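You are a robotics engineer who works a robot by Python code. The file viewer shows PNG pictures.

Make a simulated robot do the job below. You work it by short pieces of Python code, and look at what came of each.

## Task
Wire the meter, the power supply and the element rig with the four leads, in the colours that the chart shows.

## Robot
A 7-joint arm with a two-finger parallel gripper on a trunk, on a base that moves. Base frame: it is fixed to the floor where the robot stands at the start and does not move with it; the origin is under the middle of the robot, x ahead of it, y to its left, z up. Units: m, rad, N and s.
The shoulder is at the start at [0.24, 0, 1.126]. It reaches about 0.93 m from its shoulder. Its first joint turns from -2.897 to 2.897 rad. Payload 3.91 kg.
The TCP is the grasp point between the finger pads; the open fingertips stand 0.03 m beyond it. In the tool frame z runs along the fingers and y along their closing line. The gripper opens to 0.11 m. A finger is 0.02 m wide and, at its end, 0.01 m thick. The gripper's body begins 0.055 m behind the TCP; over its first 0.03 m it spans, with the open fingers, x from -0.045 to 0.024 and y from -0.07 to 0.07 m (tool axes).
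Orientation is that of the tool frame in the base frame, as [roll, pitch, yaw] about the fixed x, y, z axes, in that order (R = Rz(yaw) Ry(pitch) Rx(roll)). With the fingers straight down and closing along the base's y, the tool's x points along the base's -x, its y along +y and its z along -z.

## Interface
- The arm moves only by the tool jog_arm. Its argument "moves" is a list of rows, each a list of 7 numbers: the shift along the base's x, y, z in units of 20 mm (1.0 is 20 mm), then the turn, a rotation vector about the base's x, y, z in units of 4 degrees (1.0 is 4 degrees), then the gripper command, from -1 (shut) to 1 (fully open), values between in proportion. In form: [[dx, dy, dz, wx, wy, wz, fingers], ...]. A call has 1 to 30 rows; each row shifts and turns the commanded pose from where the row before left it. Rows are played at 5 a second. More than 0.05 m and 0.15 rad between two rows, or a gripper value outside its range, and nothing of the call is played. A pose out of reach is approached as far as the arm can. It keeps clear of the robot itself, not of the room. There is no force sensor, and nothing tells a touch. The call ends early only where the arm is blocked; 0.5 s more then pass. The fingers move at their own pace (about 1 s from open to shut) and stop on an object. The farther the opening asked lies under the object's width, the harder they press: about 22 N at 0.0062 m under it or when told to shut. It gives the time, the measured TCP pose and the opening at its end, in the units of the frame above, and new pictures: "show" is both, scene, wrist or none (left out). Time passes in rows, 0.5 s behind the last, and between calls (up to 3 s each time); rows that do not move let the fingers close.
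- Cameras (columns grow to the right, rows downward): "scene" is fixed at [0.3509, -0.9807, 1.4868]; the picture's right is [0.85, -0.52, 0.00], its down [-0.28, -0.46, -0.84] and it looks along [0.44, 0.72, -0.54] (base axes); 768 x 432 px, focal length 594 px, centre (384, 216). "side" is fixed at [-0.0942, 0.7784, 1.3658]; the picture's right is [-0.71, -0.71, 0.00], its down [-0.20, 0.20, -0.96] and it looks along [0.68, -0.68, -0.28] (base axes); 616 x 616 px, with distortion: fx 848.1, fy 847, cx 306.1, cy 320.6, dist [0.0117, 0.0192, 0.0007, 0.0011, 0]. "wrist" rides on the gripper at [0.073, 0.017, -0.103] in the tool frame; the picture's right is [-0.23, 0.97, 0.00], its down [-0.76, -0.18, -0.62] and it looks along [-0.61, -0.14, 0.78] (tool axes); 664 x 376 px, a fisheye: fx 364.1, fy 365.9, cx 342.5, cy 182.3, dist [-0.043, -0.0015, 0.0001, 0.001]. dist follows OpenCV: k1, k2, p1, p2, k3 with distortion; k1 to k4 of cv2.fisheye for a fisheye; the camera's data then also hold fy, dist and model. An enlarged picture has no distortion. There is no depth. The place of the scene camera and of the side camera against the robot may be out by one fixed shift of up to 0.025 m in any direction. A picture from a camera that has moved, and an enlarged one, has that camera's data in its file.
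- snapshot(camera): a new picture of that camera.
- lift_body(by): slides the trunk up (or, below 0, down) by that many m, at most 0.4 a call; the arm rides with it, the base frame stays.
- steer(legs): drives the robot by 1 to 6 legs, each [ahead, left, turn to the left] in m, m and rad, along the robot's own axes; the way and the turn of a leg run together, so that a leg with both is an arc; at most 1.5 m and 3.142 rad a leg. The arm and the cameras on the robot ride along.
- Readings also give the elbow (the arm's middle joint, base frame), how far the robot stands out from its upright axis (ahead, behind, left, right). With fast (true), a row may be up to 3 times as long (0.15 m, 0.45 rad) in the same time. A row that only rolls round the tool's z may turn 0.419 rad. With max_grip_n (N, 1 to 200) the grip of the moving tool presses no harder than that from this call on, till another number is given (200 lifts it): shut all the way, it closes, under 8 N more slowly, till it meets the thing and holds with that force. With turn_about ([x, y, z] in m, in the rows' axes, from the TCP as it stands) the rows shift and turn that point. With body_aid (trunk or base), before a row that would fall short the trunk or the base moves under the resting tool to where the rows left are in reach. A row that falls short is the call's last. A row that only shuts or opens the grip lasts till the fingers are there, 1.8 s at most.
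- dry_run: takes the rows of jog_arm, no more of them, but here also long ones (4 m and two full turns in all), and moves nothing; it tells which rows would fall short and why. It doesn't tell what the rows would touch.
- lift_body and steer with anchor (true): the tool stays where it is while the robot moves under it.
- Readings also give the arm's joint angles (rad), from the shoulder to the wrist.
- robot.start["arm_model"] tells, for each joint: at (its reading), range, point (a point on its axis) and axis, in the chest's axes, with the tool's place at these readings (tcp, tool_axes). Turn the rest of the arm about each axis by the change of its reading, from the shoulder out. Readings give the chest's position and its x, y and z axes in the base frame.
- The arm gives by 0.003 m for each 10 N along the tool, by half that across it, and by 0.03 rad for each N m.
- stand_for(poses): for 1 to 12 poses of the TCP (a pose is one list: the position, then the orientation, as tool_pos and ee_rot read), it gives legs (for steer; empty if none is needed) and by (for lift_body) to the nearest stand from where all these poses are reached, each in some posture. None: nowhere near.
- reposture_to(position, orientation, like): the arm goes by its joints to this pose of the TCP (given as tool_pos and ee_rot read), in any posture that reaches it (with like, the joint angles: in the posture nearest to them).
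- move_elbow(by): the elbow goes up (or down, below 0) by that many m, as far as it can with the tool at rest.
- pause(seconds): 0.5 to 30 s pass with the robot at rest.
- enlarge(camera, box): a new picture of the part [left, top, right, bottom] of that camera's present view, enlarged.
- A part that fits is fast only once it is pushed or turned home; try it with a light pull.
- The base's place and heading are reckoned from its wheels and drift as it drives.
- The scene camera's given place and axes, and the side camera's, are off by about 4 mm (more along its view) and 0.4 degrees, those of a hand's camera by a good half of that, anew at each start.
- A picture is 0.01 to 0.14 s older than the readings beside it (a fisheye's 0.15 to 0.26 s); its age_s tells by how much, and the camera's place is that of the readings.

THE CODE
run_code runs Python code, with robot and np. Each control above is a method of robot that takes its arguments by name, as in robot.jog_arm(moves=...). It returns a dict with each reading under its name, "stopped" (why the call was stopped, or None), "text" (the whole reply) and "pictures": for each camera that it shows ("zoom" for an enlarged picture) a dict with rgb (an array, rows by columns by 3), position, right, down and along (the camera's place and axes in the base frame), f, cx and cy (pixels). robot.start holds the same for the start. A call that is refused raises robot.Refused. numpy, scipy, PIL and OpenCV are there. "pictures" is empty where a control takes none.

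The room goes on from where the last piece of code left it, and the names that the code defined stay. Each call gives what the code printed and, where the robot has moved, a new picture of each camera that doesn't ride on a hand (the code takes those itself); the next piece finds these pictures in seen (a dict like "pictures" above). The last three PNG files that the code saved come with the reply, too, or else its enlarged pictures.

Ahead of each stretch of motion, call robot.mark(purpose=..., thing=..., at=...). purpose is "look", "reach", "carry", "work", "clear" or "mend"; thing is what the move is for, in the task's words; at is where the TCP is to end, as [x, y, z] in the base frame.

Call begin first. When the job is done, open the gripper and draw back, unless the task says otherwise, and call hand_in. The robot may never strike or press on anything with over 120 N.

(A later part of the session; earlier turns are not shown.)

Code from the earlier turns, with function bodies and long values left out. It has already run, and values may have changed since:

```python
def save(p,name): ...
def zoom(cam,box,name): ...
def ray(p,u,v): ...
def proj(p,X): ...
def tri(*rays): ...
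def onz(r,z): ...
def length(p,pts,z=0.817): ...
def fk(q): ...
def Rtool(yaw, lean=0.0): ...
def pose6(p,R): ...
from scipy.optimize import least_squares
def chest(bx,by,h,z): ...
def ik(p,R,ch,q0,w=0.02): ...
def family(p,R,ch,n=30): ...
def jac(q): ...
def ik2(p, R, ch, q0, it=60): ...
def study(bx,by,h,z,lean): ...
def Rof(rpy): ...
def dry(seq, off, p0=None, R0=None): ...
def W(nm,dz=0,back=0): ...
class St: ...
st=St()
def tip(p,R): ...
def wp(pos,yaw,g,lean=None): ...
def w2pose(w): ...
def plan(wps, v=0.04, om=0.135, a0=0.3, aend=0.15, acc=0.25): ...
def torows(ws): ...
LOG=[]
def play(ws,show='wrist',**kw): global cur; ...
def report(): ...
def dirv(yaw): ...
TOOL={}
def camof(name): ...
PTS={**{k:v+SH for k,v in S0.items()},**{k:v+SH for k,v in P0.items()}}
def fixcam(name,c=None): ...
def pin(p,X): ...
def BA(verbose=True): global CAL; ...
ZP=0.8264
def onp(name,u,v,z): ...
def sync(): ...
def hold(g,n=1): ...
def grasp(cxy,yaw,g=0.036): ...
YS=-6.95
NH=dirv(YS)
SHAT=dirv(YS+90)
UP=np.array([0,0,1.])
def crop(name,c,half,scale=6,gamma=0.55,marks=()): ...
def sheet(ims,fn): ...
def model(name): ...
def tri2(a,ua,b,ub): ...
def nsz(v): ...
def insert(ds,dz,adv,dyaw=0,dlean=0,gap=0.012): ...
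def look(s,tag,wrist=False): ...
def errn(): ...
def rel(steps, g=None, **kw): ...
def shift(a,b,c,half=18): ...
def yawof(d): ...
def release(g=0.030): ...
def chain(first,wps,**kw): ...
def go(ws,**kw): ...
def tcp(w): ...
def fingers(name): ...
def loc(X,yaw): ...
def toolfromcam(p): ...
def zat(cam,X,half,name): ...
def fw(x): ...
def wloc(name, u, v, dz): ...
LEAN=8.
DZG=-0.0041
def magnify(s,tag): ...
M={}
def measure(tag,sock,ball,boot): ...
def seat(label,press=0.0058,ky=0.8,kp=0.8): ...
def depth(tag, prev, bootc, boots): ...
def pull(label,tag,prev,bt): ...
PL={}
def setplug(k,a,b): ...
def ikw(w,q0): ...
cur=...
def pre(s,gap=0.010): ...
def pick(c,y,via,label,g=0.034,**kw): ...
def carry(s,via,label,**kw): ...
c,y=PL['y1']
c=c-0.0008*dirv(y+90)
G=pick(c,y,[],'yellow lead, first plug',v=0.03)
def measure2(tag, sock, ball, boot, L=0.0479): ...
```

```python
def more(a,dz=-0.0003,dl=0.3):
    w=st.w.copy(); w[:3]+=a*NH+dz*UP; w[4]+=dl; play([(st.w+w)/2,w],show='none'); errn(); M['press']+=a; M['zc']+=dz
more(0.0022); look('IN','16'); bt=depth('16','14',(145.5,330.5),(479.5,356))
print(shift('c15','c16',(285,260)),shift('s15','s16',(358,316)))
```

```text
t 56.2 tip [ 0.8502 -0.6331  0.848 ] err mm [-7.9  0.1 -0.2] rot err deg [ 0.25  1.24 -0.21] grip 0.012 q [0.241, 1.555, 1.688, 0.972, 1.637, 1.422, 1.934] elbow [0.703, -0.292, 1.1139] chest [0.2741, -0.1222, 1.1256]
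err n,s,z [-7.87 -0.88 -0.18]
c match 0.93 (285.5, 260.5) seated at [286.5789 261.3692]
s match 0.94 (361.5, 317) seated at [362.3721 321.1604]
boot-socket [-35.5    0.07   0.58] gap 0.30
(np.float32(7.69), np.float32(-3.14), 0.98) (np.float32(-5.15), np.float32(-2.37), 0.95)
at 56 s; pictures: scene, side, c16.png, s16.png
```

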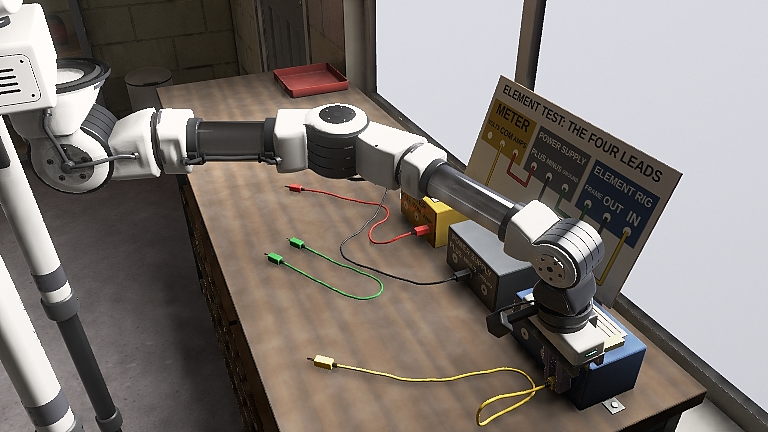

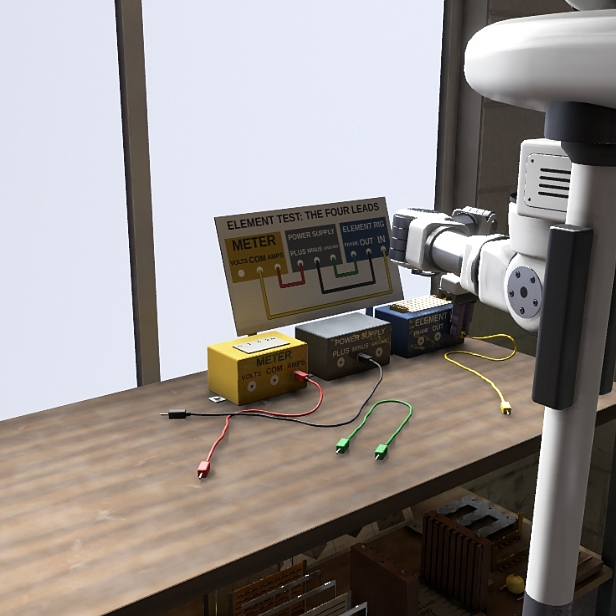

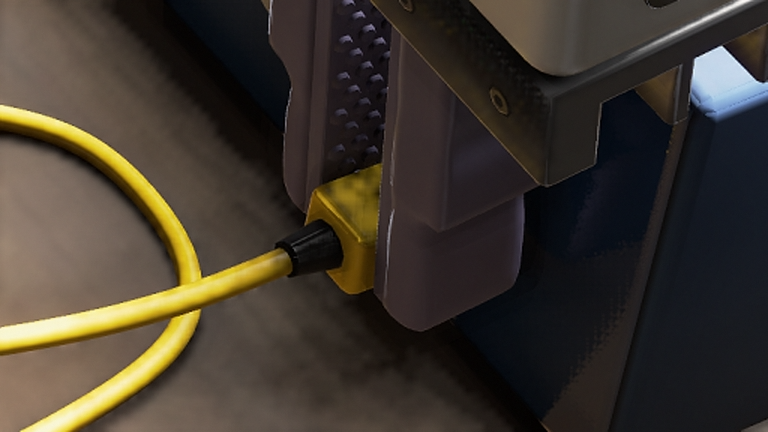

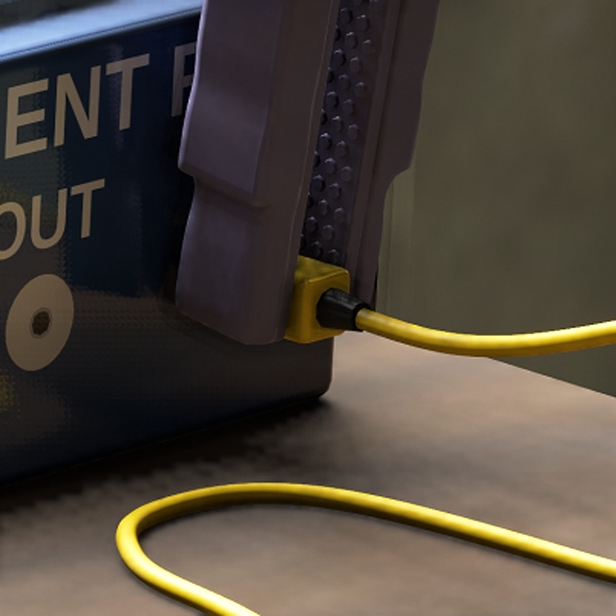

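```python
def pull(label,tag,prev,bt,dl=0.):
    b=M['press']+0.0013
    robot.mark(purpose='work',thing=label,at=list(map(float,st.p-b*NH)))
    w=st.w.copy(); w[:3]+=-b*NH-M['zc']*UP; w[4]+=dl
    play([st.w*0.4+w*0.6,w],show='none'); errn(); look(M['s'],tag)
    print('sleeve moved px',shift('c'+prev,'c'+tag,bt[0]),shift('s'+prev,'s'+tag,bt[1]))
pull('light pull on the yellow plug in IN','17','16',bt,-0.3)
zoom('scene',[285,330,392,390],'c17y'); zoom('side',[435,320,545,430],'s17y')
```

```text
t 56.7 tip [ 0.8503 -0.6331  0.8478] err mm [ 0.9 -0.7 -1.2] rot err deg [-0.18  0.19 -0.25] grip 0.012 q [0.227, 1.559, 1.691, 1.005, 1.651, 1.412, 1.913] elbow [0.7002, -0.2883, 1.1185] chest [0.2755, -0.124, 1.1246]
err n,s,z [ 0.94 -0.62 -1.2 ]
sleeve moved px (np.float32(-0.74), np.float32(1.97), 0.97) (np.float32(-0.1), np.float32(2.73), 0.98)
at 57 s; pictures: scene, side, s17.png, c17y.png, s17y.png
```

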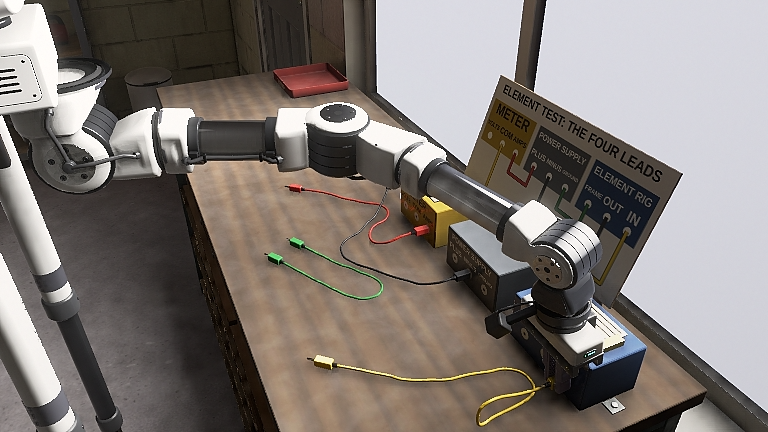

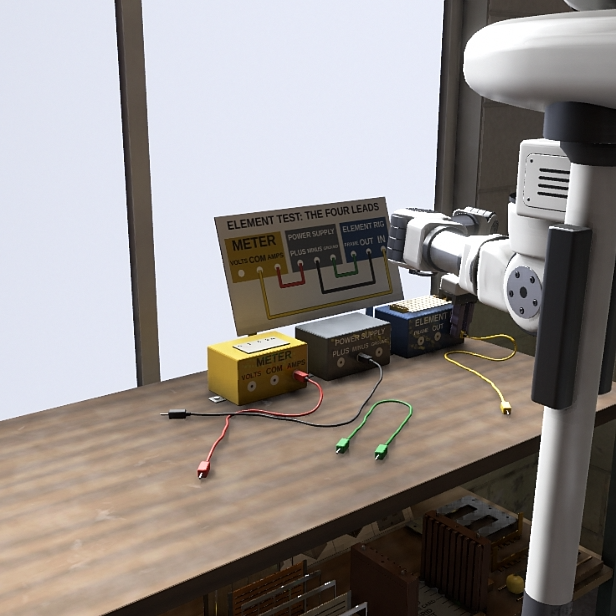

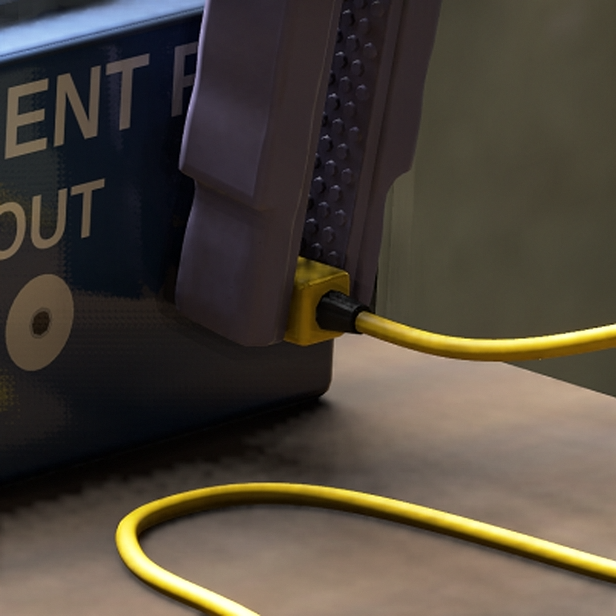

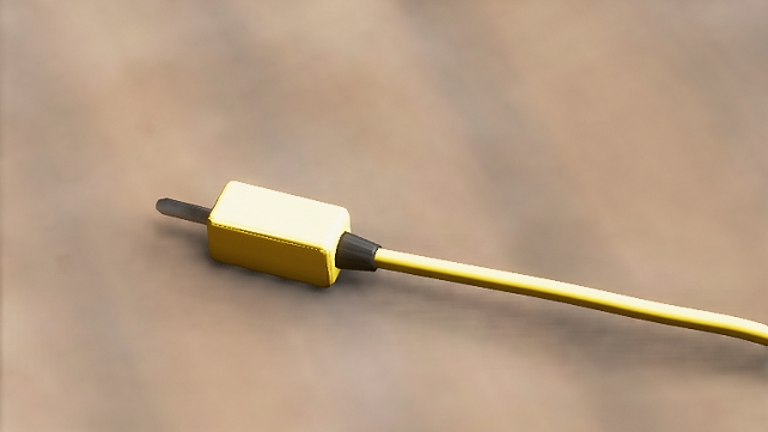

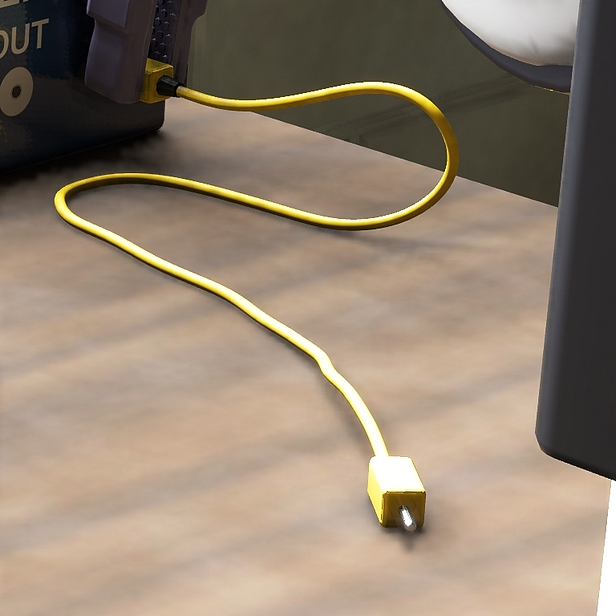

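```python
setplug('y2',onp('c17y',157,205,ZP),onp('c17y',378,258,ZP)); print(tri2('c17y',(157,205),'s17y',(412,528)))
def leave(label):
    G=st.w[:3].copy(); robot.mark(purpose='clear',thing=label,at=tcp(wp(G+[-0.008,0,0.06],YS,0))); play(release(),show='none'); return G
c,y=PL['y2']; c=c-0.0008*dirv(y+90)
G=leave('yellow plug in IN')
G=pick(c,y,[wp(G+[-0.008,0,0.075],YS,0.034),wp([0.72,-0.52,0.94],60,0.034),wp([c[0]+0.01,c[1]-0.01,0.90],y-5,0.034)],'yellow lead, second plug',v=0.04,om=0.145)
carry('COM',[wp(G+[0.003,0.0,0.075],y-8,0),wp([0.67,-0.30,0.93],75,0),wp([0.79,-0.19,0.915],10,0)],'yellow lead to meter COM')
look('COM','18',True); magnify('COM','18')
```

```text
y2 [ 0.5953 -0.4107  0.8264] yaw 131.2 len 0.0497
(array([ 0.577 , -0.3897,  0.8263]), [1.3591664809747843e-05, 1.3591664809475053e-05])
t 57.7 tip [ 0.8496 -0.6324  0.8484] err mm [-0.5  0.1 -0.6] rot err deg [-0.2   0.07 -0.14] grip 0.0302 q [0.225, 1.562, 1.689, 1.011, 1.649, 1.414, 1.909] elbow [0.7017, -0.286, 1.1182] chest [0.2728, -0.1242, 1.1262]
25 every row is in reach
t 63.5 tip [ 0.5952 -0.4087  0.8228] err mm [-1.   1.4  0.5] rot err deg [ 0.13 -0.38 -0.16] grip 0.0118 q [-0.297, 1.595, 1.798, 2.189, 1.559, 1.433, -1.134] elbow [0.7354, -0.1013, 1.132] chest [0.2743, -0.1235, 1.1302]
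22 every row is in reach
t 68.2 tip [ 0.8806 -0.1747  0.8498] err mm [1.4 1.4 1.4] rot err deg [-0.16 -0.12 -0.15] grip 0.0118 q [-0.983, 1.552, 1.669, 1.897, 1.73, 1.396, 2.22] elbow [0.6339, 0.1185, 1.1163] chest [0.2743, -0.1238, 1.1276]
at 68 s; pictures: scene, side, w18.png, m.png, m2.png
```

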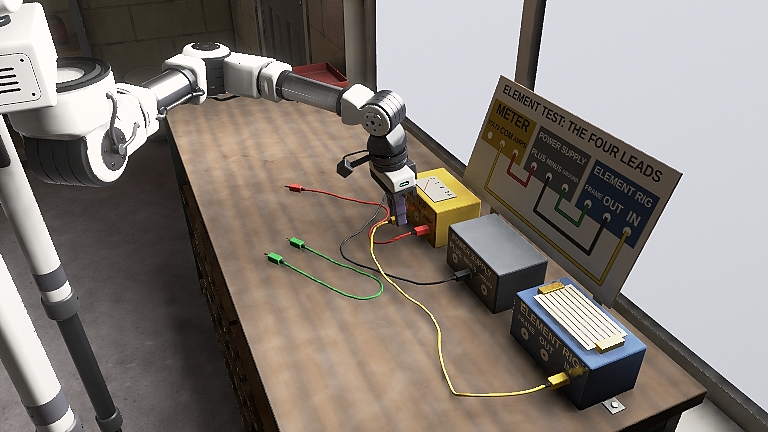

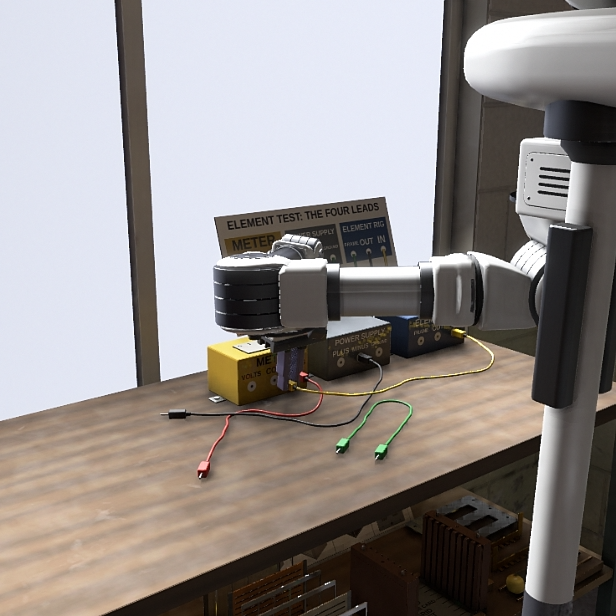

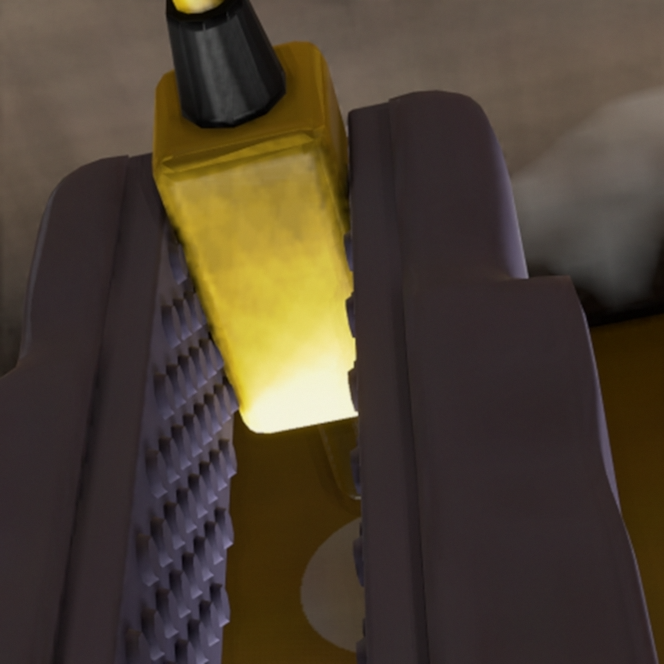

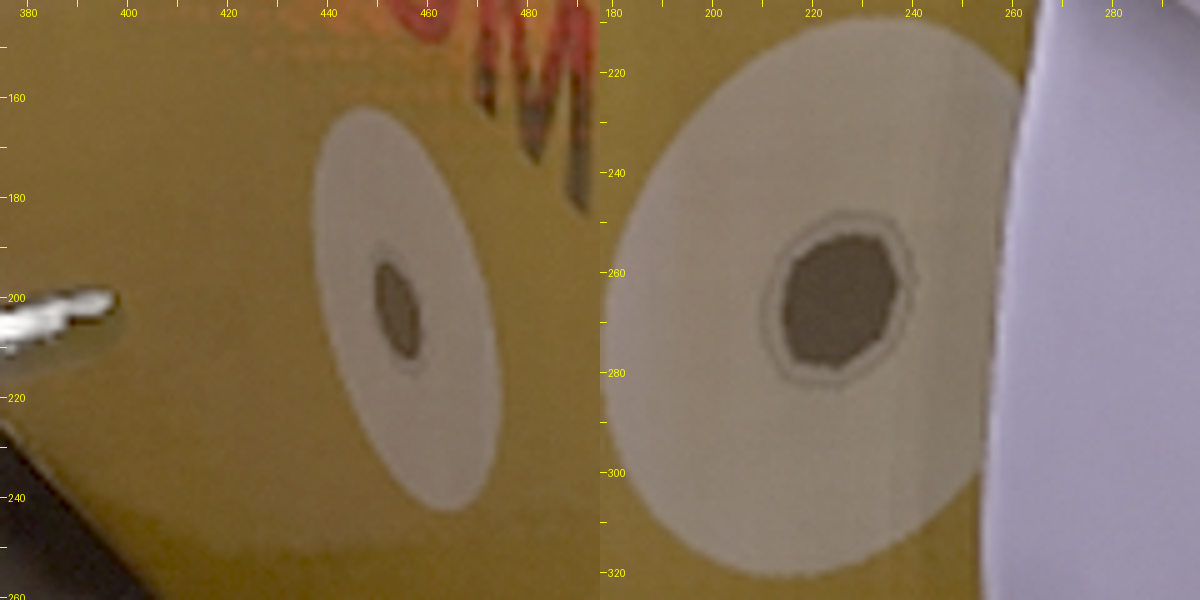

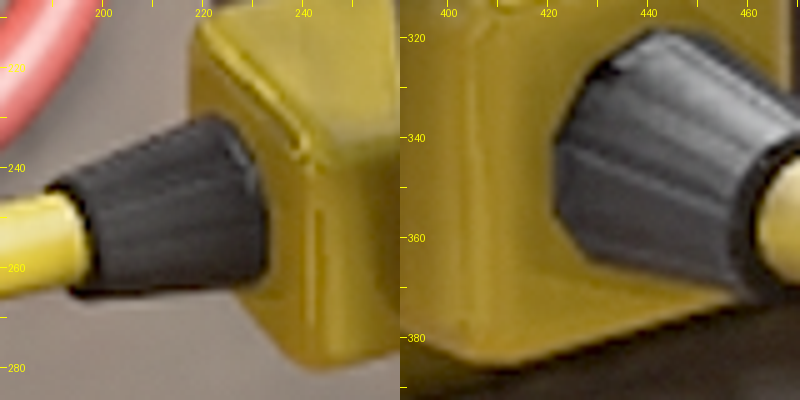

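```python
measure2('18',[(454,202.7),(225.3,265.5)],[(391.5,205.7),None],[(192.5,254.7),(470,356)])
def inhand(n,fl):
    # front-left top corner of the plug, taken to lie 5.5 mm to the side of the middle
    tp,tR,g=TOOL[n]; o,d=ray(fixcam(n),*fl); o=tR.T@(o-tp); d=tR.T@d
    top=-DZG+0.0062; a=np.radians(LEAN); up=np.array([-np.sin(a),0,-np.cos(a)]); fw_=np.array([-np.cos(a),0,np.sin(a)]); t0=np.array([0,0,0.03])
    X=o+d*((top-(o-t0)@up)/(d@up))-t0; print(n,'front of plug ahead of fingertip centre %.1f mm, side %.1f'%(X@fw_*1e3,X[1]*1e3))
inhand('w10',(243,417)); inhand('w14',(253,411)); inhand('w18',(253,432))
sheet([crop('s18',(460,350),45,6,0.6),crop('c18',(370,205),45,6,0.6)],'m.png')
```

```text
res [ 0.1 -0.1  0.4 -0.8  0.4  0.6 -0.1 -0.  -0.4] hand yaw -0.13 lean 0.14
ball-socket [-15.53  -0.14   3.5 ] boot-socket [-63.41  -0.01   3.92] yaw -0.16 pitch -0.51 len 0.0479
w10 front of plug ahead of fingertip centre 11.5 mm, side -5.0
w14 front of plug ahead of fingertip centre 11.9 mm, side -5.6
w18 front of plug ahead of fingertip centre 9.3 mm, side -5.5
at 68 s; pictures: m.png
```

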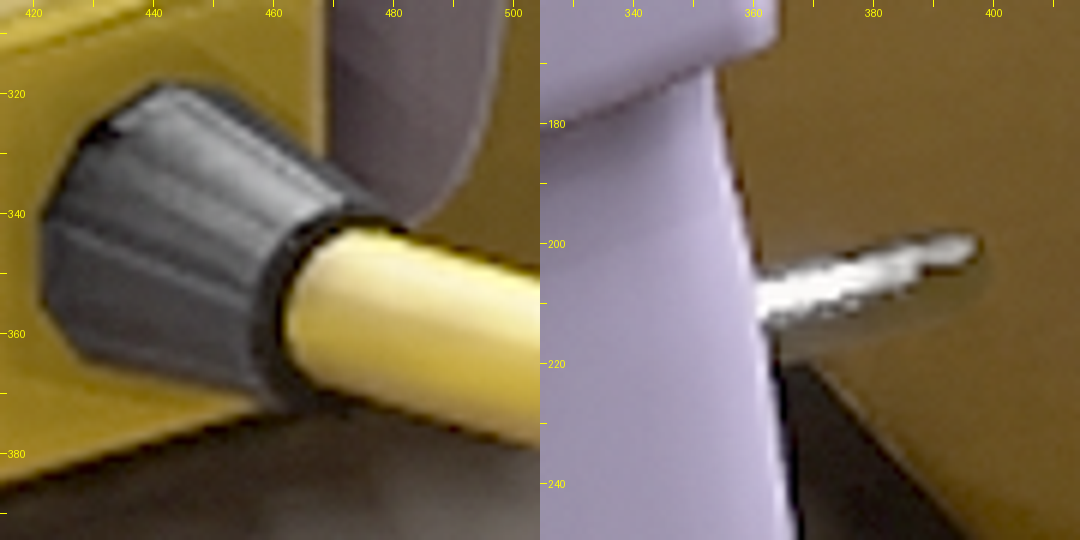

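```python
def fov(n,c,half,scale,dX=np.zeros(3)):
    tp,tR,g=TOOL[n]; p=fixcam(n); mk=[]
    for sx in(-1,1):
        for sy in(-1,1):
            for ex,col in ((0.0008,(0,255,0)),(0.0100,(255,0,0))):
                mk.append((pin(p,dX+tp+tR@np.array([sx*0.01,sy*(g/2+ex),0.03])),col))
    return crop(n,c,half,scale,0.6,mk)
sheet([fov('s18',(370,300),140,2),fov('c18',(290,230),140,2)],'m.png')
sheet([fov('s10',(390,320),140,2),fov('c10',(290,250),140,2)],'m2.png')
for n in ('s18','c18','s10','c10'): print(n,nsz(tip(*TOOL[n][:2])-PTS['COM' if '18' in n else 'AMPS']))
```

```text
s18 [-34.18   1.95  -1.52]
c18 [-34.18   1.95  -1.52]
s10 [-37.82   0.86  -3.51]
c10 [-37.82   0.86  -3.51]
at 68 s; pictures: m.png, m2.png
```

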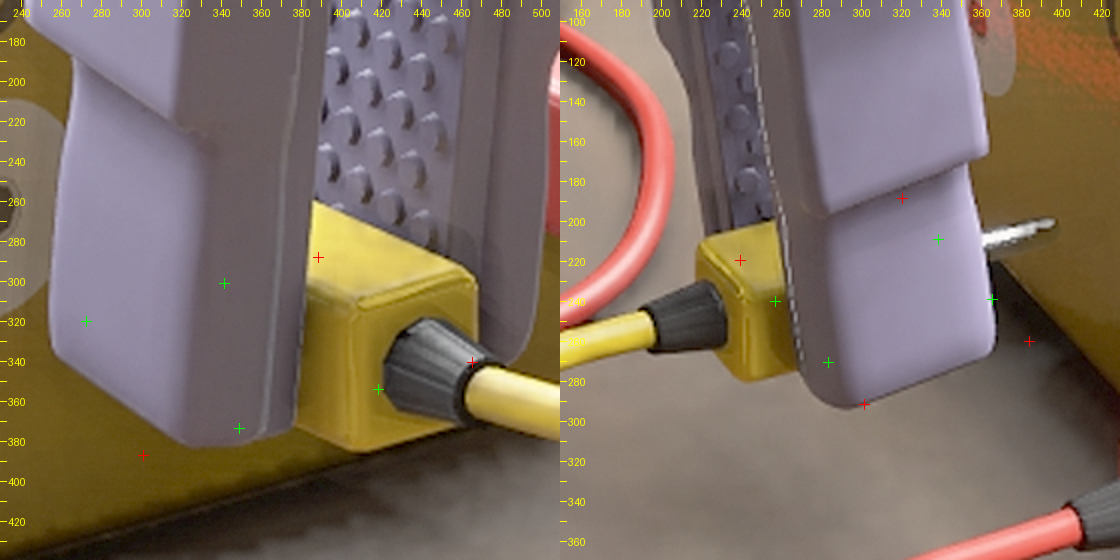

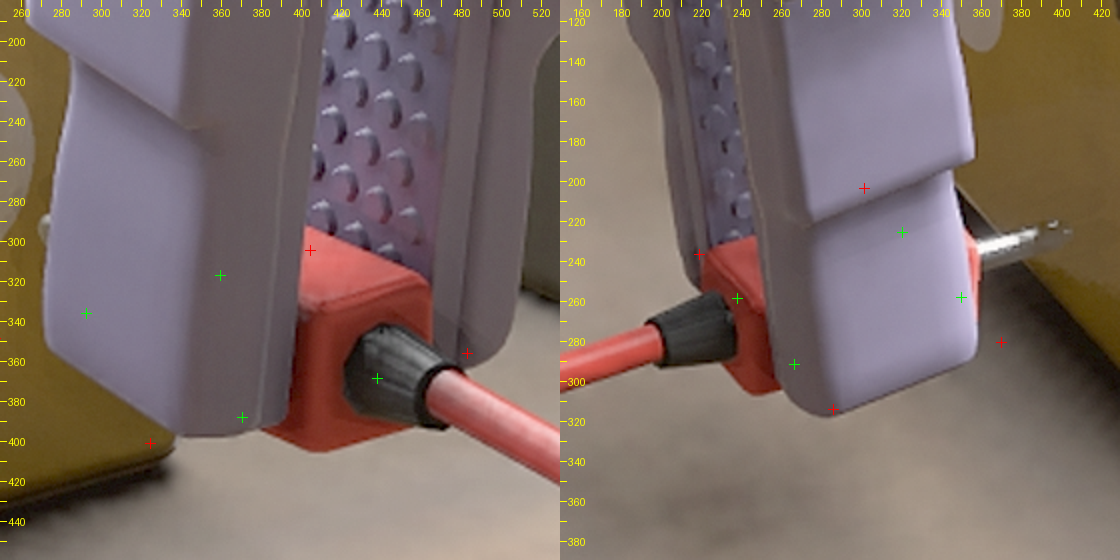

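```python
def fitfing(tag,us,uc):
    tp,tR,g=TOOL['s'+tag]
    def f(x): return np.r_[pin(fixcam('s'+tag),x+tR@np.array([0.01,g/2+0.0008,0]))-us,pin(fixcam('c'+tag),x+tR@np.array([0.01,-g/2-0.0008,0]))-uc]
    s=least_squares(f,tip(tp,tR),x_scale=1e-3); return s.x,s.fun
t18,r=fitfing('18',(376,374),(270,272)); print(r,'tip-socket',nsz(t18-M['So']),'tip-boot',nsz(t18-M['Bo']))
t10,r=fitfing('10',(394,391),(256,296)); B10=tri2('c10',(196.5,281.7),'s10',(470.5,377.5))[0]; print(r,'tip-socket',nsz(t10-PTS['AMPS']),'tip-boot',nsz(t10-B10))
```

```text
[-1.1936 -1.6748 -1.1976  2.6434] tip-socket [-38.37   0.15  -0.26] tip-boot [25.04  0.17 -4.18]
[-1.0225 -1.3884 -0.985   2.1068] tip-socket [-41.39  -0.77  -3.06] tip-boot [20.45  0.45 -1.92]
at 68 s; pictures: none, as the robot has not moved
```

```python
seat('yellow plug into meter COM',press=0.006,ky=0.5,kp=0.6); look('COM','19',True); bt=depth('19','18',(192.5,254.7),(470,356))
```

```text
ds 0.11 dz -3.63 adv 28.0 dyaw 0.08 dlean 0.30
t 70.6 tip [ 0.9079 -0.1785  0.8483] err mm [-4.7  1.4  4. ] rot err deg [0.17 0.67 0.03] grip 0.0118 q [-0.92, 1.546, 1.672, 1.782, 1.717, 1.393, 2.271] elbow [0.6459, 0.1017, 1.1142] chest [0.2721, -0.1232, 1.1282]
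err n,s,z [-4.82  0.87  3.96]
c match 0.92 (308.5, 238.7) seated at [309.3377 239.7521]
s match 0.98 (360, 326) seated at [360.0574 328.487 ]
boot-socket [-35.54   0.02   0.37] gap 0.09
at 71 s; pictures: scene, side, c19.png, s19.png, w19.png
```

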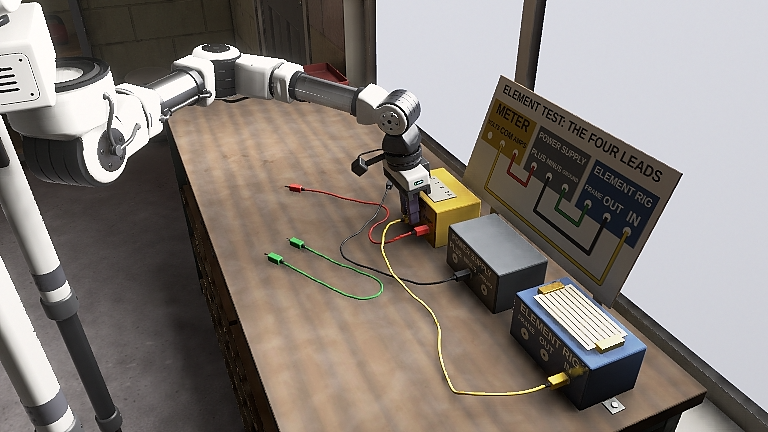

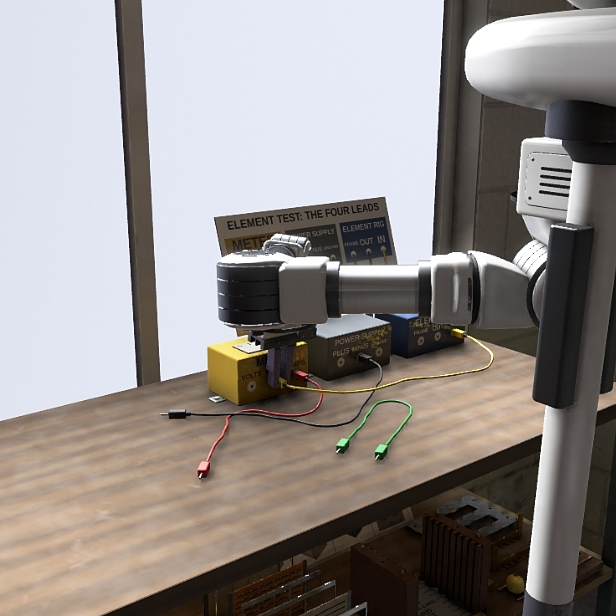

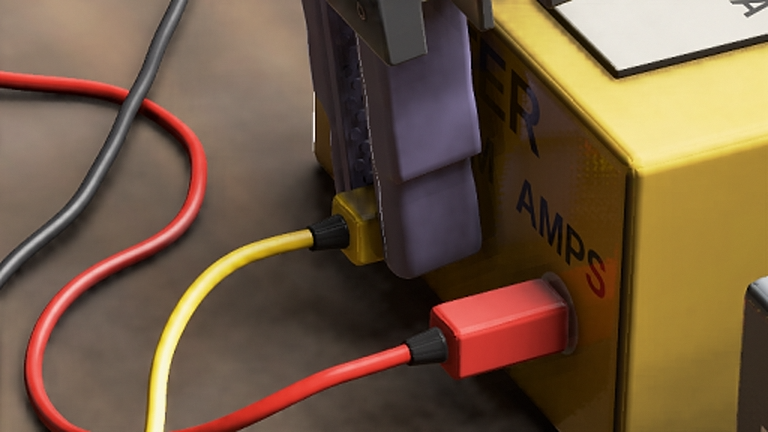

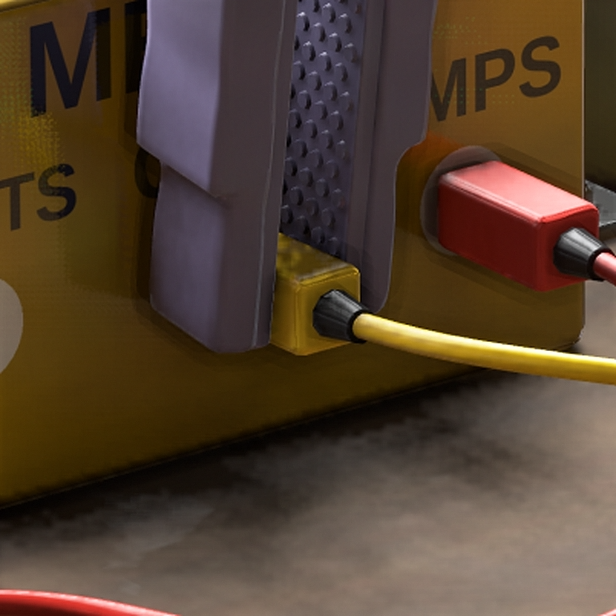

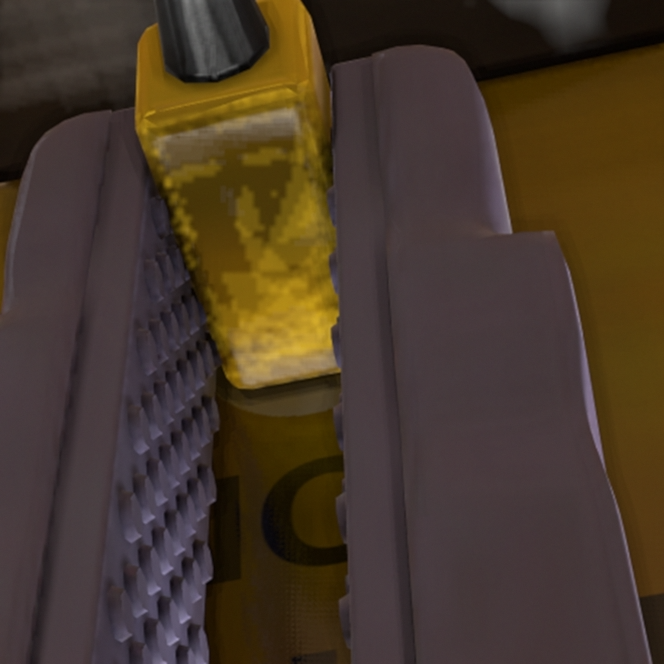

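```python
pull('light pull on the yellow plug in COM','20','19',bt)
zoom('scene',[255,228,390,304],'c20g'); print('green moved',shift('c_g','c20g',(270,102)),shift('c_g','c20g',(150,190)))
for w,r in LOG:
    p,R=w2pose(w); print(r['time'],np.round((np.array(r['tool_pos'])-p)*1e3,1),r['chest position'])
```

```text
t 71.4 tip [ 0.9079 -0.1786  0.8479] err mm [2.2 0.6 3.2] rot err deg [-0.06 -0.23  0.13] grip 0.0118 q [-0.93, 1.548, 1.674, 1.801, 1.731, 1.381, 2.258] elbow [0.6458, 0.1041, 1.1149] chest [0.2752, -0.1229, 1.1268]
err n,s,z [2.09 0.82 3.17]
sleeve moved px (np.float32(0.06), np.float32(2.74), 0.99) (np.float32(0.22), np.float32(3.8), 0.98)
green moved (np.float32(0.01), np.float32(-0.02), 1.0) (np.float32(0.04), np.float32(-0.01), 0.99)
7.0 [-0.6 -1.2 -1.1] [0.2756, -0.1233, 1.1285]
9.1 [0.2 0.  0.3] [0.2757, -0.1233, 1.1285]
14.0 [-0.4  1.   0.1] [0.275, -0.1232, 1.1245]
16.0 [-3.8  1.9  1.5] [0.2751, -0.1235, 1.1261]
16.8 [-6.2  0.5  0.2] [0.275, -0.1236, 1.1261]
17.2 [-7.6  0.5  0.3] [0.2746, -0.1234, 1.1262]
17.8 [-0.3 -0.3 -0.7] [0.2747, -0.1233, 1.1257]
18.8 [-2.2 -0.1  0.8] [0.275, -0.1233, 1.1267]
24.1 [-1.1  0.4 -0. ] [0.2749, -0.123, 1.1278]
26.0 [-0.9 -0.4  0.1] [0.2748, -0.1231, 1.1278]
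27.9 [-0.6  1.  -0. ] [0.2748, -0.1231, 1.1278]
29.7 [-0.4 -0.6  0.3] [0.2748, -0.1231, 1.1278]
34.8 [-0.3  0.3  0.3] [0.2747, -0.1231, 1.1273]
37.3 [-5.8  0.2 -0.1] [0.2738, -0.1229, 1.1266]
37.9 [ 0.8 -0.5 -0.8] [0.2754, -0.1236, 1.1256]
41.1 [ 0.6 -0.1  0.2] [0.275, -0.1233, 1.1264]
48.2 [ 1.1 -0.7 -0.1] [0.2751, -0.1233, 1.1264]
53.3 [ 1.1 -0.1 -1.6] [0.275, -0.1239, 1.1255]
55.6 [-5.9 -0.1 -0.5] [0.2748, -0.124, 1.1255]
56.2 [-7.9  0.1 -0.2] [0.2741, -0.1222, 1.1256]
56.7 [ 0.9 -0.7 -1.2] [0.2755, -0.124, 1.1246]
57.7 [-0.5  0.1 -0.6] [0.2728, -0.1242, 1.1262]
63.5 [-1.   1.4  0.5] [0.2743, -0.1235, 1.1302]
68.2 [1.4 1.4 1.4] [0.2743, -0.1238, 1.1276]
70.6 [-4.7  1.4  4. ] [0.2721, -0.1232, 1.1282]
71.4 [2.2 0.6 3.2] [0.2752, -0.1229, 1.1268]
at 71 s; pictures: scene, side, c20.png, s20.png, c20g.png
```

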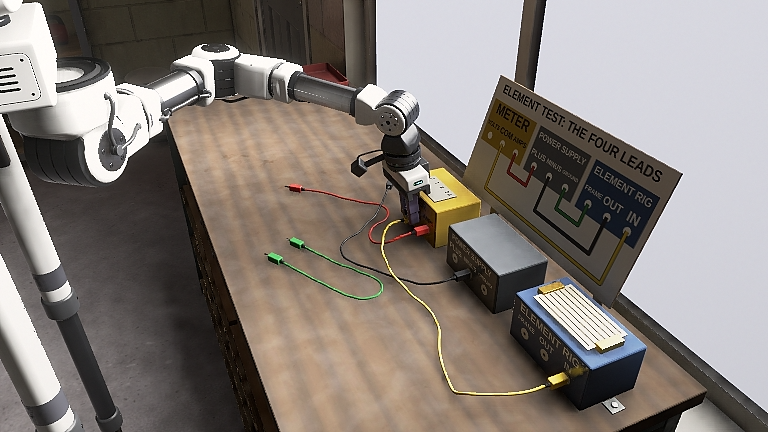

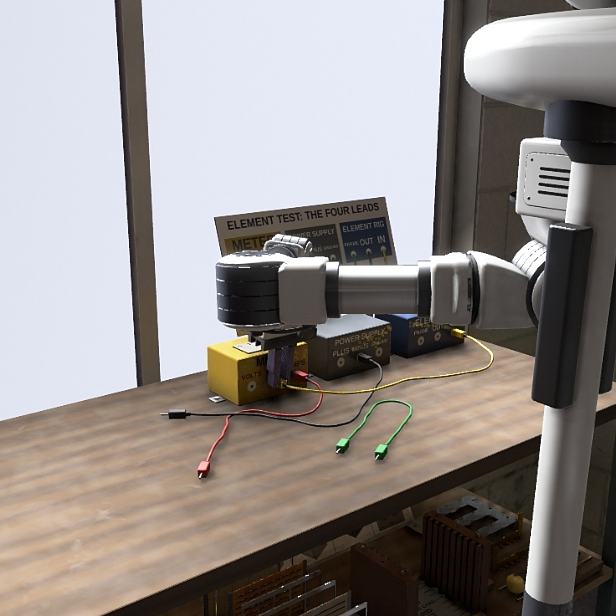

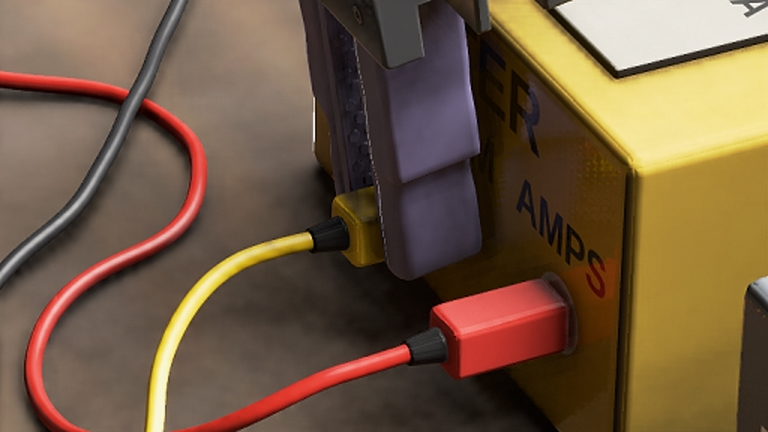

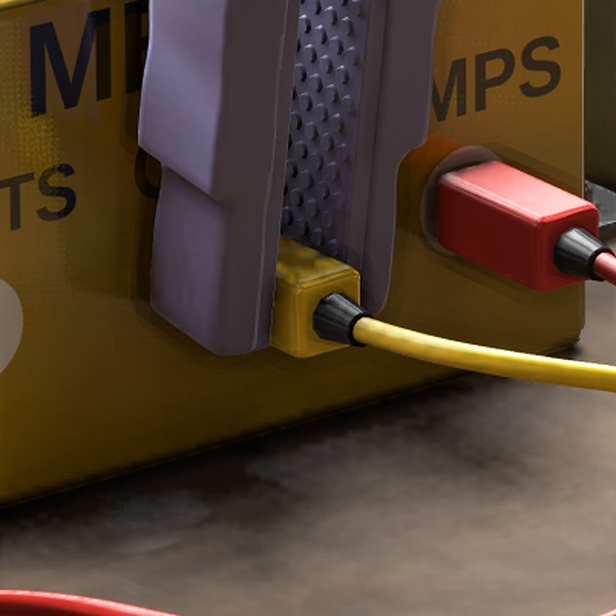

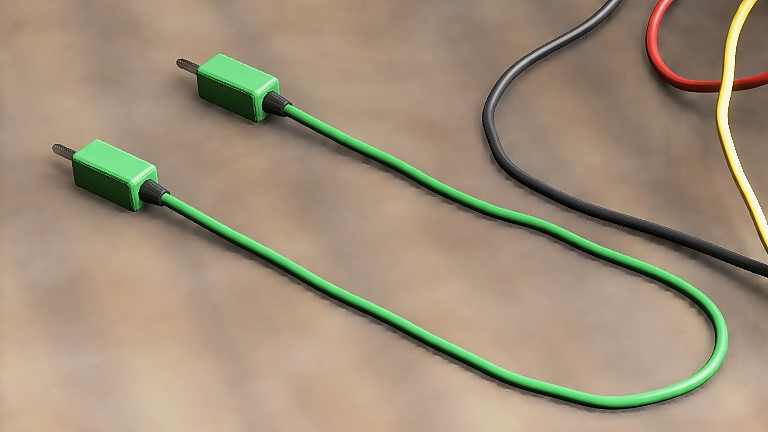

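```python
def resync(prior=None,wt=0.6):
    e=np.array(cur['tool_pos'])-st.p
    if prior is not None: e=wt*e+(1-wt)*np.array(prior)
    st.p=st.p+e; st.w[:3]+=e; print('resync mm',e*1e3)
G=leave('yellow plug in COM'); resync([0.0012,0.001,0.0027],0.5); G=st.w[:3].copy()
c,y=PL['g1']; c=c-0.002*dirv(y)
G=pick(c,y,[wp(G+[-0.008,0,0.07],YS,0.034),wp([0.76,-0.135,0.93],60,0.034),wp([c[0]+0.005,c[1]-0.003,0.895],y-4,0.034)],'green lead, first plug',v=0.04,om=0.145)
carry('FRAME',[wp(G+[0.003,-0.005,0.07],y-6,0),wp([0.72,-0.27,0.93],65,0),wp([0.77,-0.47,0.91],5,0)],'green lead to element rig FRAME')
look('FRAME','21',True); magnify('FRAME','21')
```

```text
t 72.4 tip [ 0.9071 -0.1808  0.8452] err mm [ 0.7 -1.5  0.5] rot err deg [-0.17 -0.16 -0.17] grip 0.0298 q [-0.93, 1.546, 1.676, 1.799, 1.73, 1.379, 2.264] elbow [0.6461, 0.105, 1.1144] chest [0.2753, -0.1232, 1.1267]
resync mm [ 0.9381 -0.2281  1.5828]
23 every row is in reach
t 77.9 tip [ 0.6892 -0.1094  0.8224] err mm [-0.2 -0.   0.1] rot err deg [ 0.19 -0.08 -0.41] grip 0.012 q [-1.265, 1.58, 1.808, 2.37, 1.726, 1.539, -0.091] elbow [0.5518, 0.182, 1.12] chest [0.2753, -0.1231, 1.127]
21 every row is in reach
t 82.6 tip [ 0.8349 -0.5341  0.8469] err mm [-0.4  0.9 -1.5] rot err deg [-0.11 -0.12 -0.37] grip 0.0119 q [-0.091, 1.552, 1.672, 1.454, 1.717, 1.438, 1.773] elbow [0.7334, -0.1764, 1.1156] chest [0.2753, -0.1231, 1.1269]
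at 83 s; pictures: scene, side, w21.png, m.png, m2.png
```

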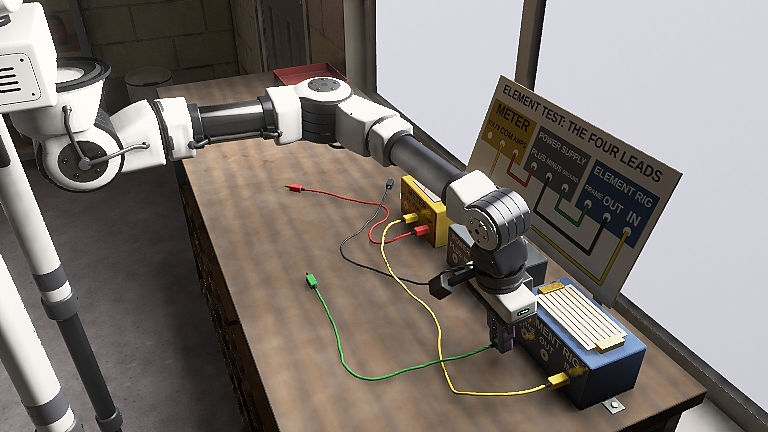

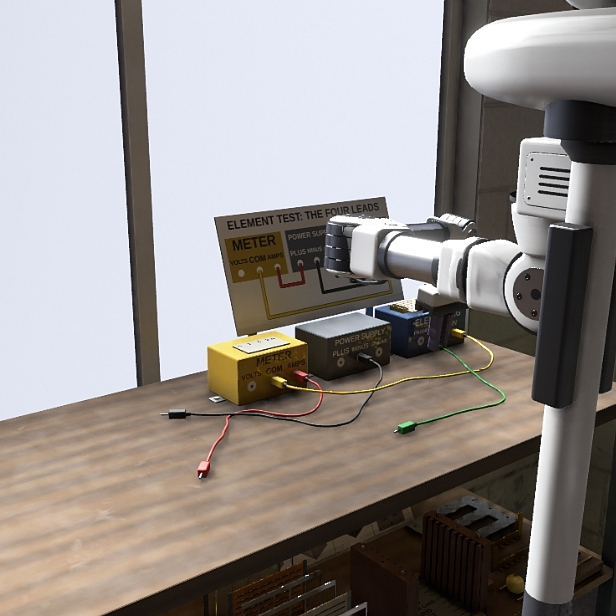

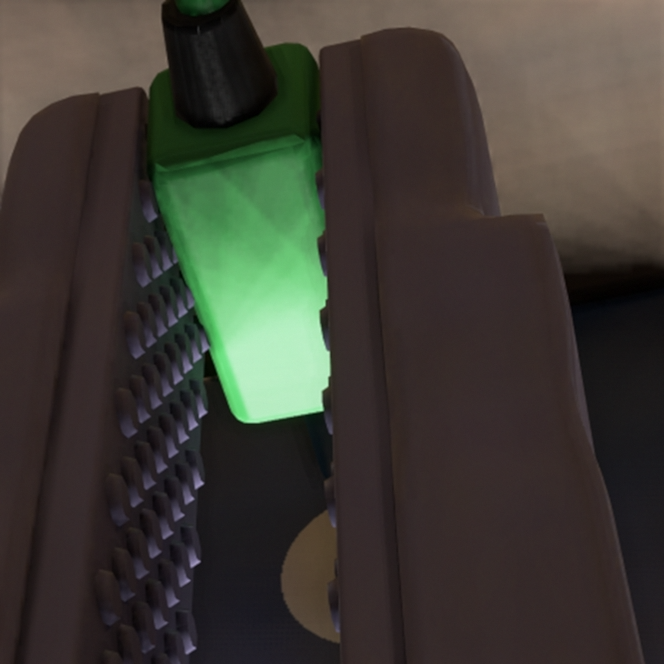

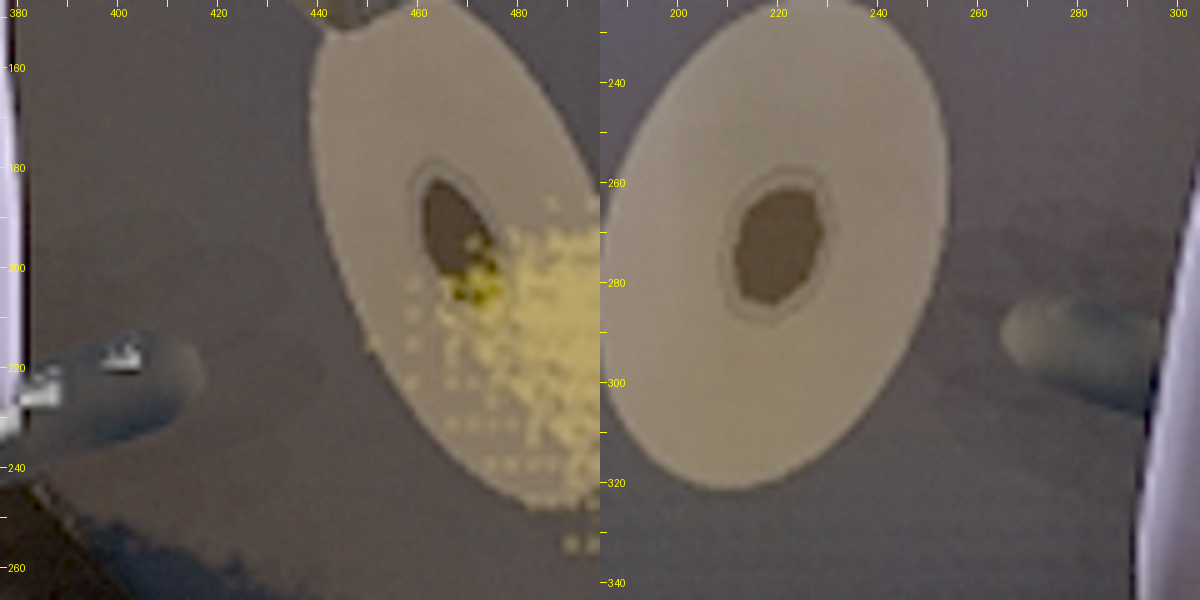

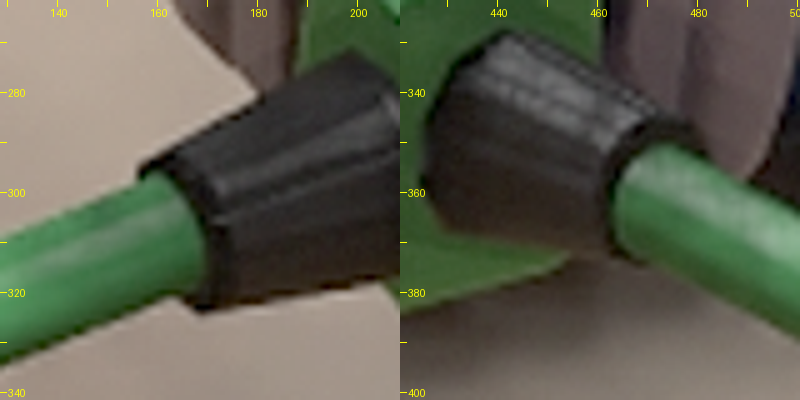

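```python
bo=[(164.5,308.5),(470.5,360)]
measure2('21',[(468.5,195),(220,272.5)],[(406,223),(273.5,291.5)],bo)
e=nsz(M['Pt']-M['So']); assert abs(e[1])<3 and abs(e[2])<3 and e[0]<-9
seat('green plug into element rig FRAME',press=0.0072,ky=0.5,kp=0.6); look('FRAME','22'); bt=depth('22','21',*bo)
```

```text
res [ 0.4 -0.8  0.4 -0.5  0.8  0.8  0.2  0.5  0.3  0.2  0.1] hand yaw -0.36 lean 0.14
ball-socket [-13.02  -0.58  -0.53] boot-socket [-60.99  -0.36  -0.8 ] yaw -0.27 pitch 0.32 len 0.0480
ds 0.52 dz 0.62 adv 25.6 dyaw 0.13 dlean -0.19
t 84.9 tip [ 0.8593 -0.5381  0.8473] err mm [-8.1  0.1 -1.3] rot err deg [ 0.38  0.95 -0.29] grip 0.0119 q [-0.054, 1.546, 1.665, 1.325, 1.684, 1.442, 1.871] elbow [0.7301, -0.191, 1.115] chest [0.2728, -0.1227, 1.1277]
err n,s,z [-8.07 -0.89 -1.26]
c match 0.88 (293.5, 255.5) seated at [293.8747 256.372 ]
s match 0.91 (363.5, 317) seated at [363.7599 321.4276]
boot-socket [-35.48  -0.07   0.61] gap 0.25
at 85 s; pictures: scene, side, c22.png, s22.png
```

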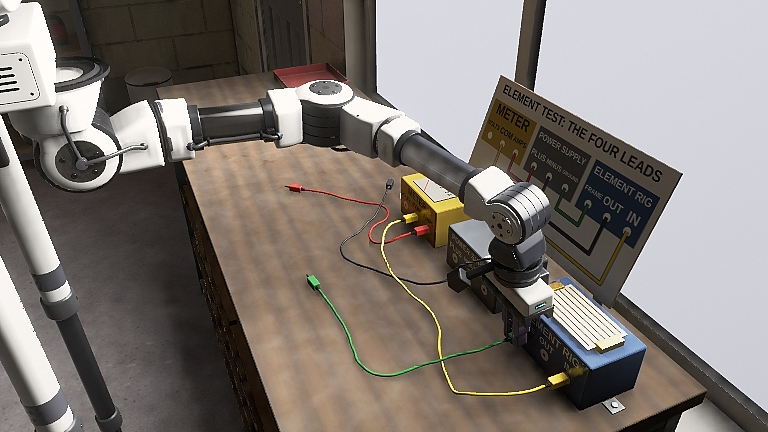

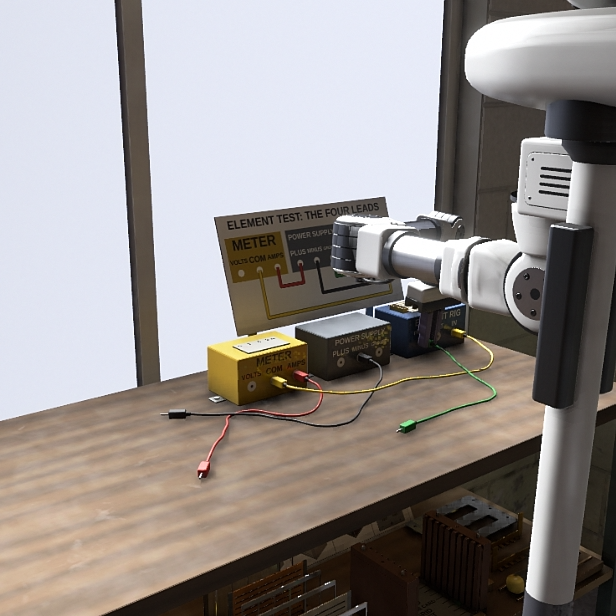

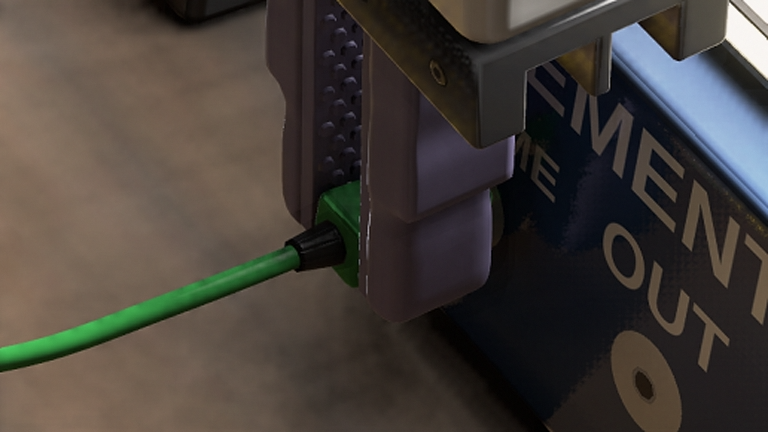

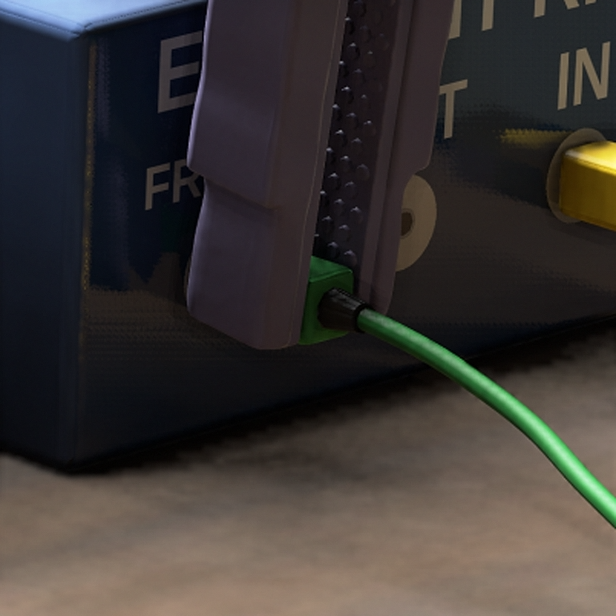

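```python
pull('light pull on the green plug in FRAME','23','22',bt)
zoom('scene',[270,258,359,308],'c23g'); zoom('side',[380,400,436,456],'s23g')
```

```text
t 85.5 tip [ 0.8593 -0.5381  0.847 ] err mm [ 0.1 -0.7 -1.9] rot err deg [ 0.08  0.41 -0.32] grip 0.0119 q [-0.063, 1.55, 1.667, 1.347, 1.695, 1.435, 1.855] elbow [0.7333, -0.1847, 1.1165] chest [0.2744, -0.1241, 1.1268]
err n,s,z [ 0.2  -0.71 -1.95]
sleeve moved px (np.float32(-0.16), np.float32(1.73), 0.95) (np.float32(0.15), np.float32(2.05), 0.96)
at 86 s; pictures: scene, side, s23.png, c23g.png, s23g.png
```

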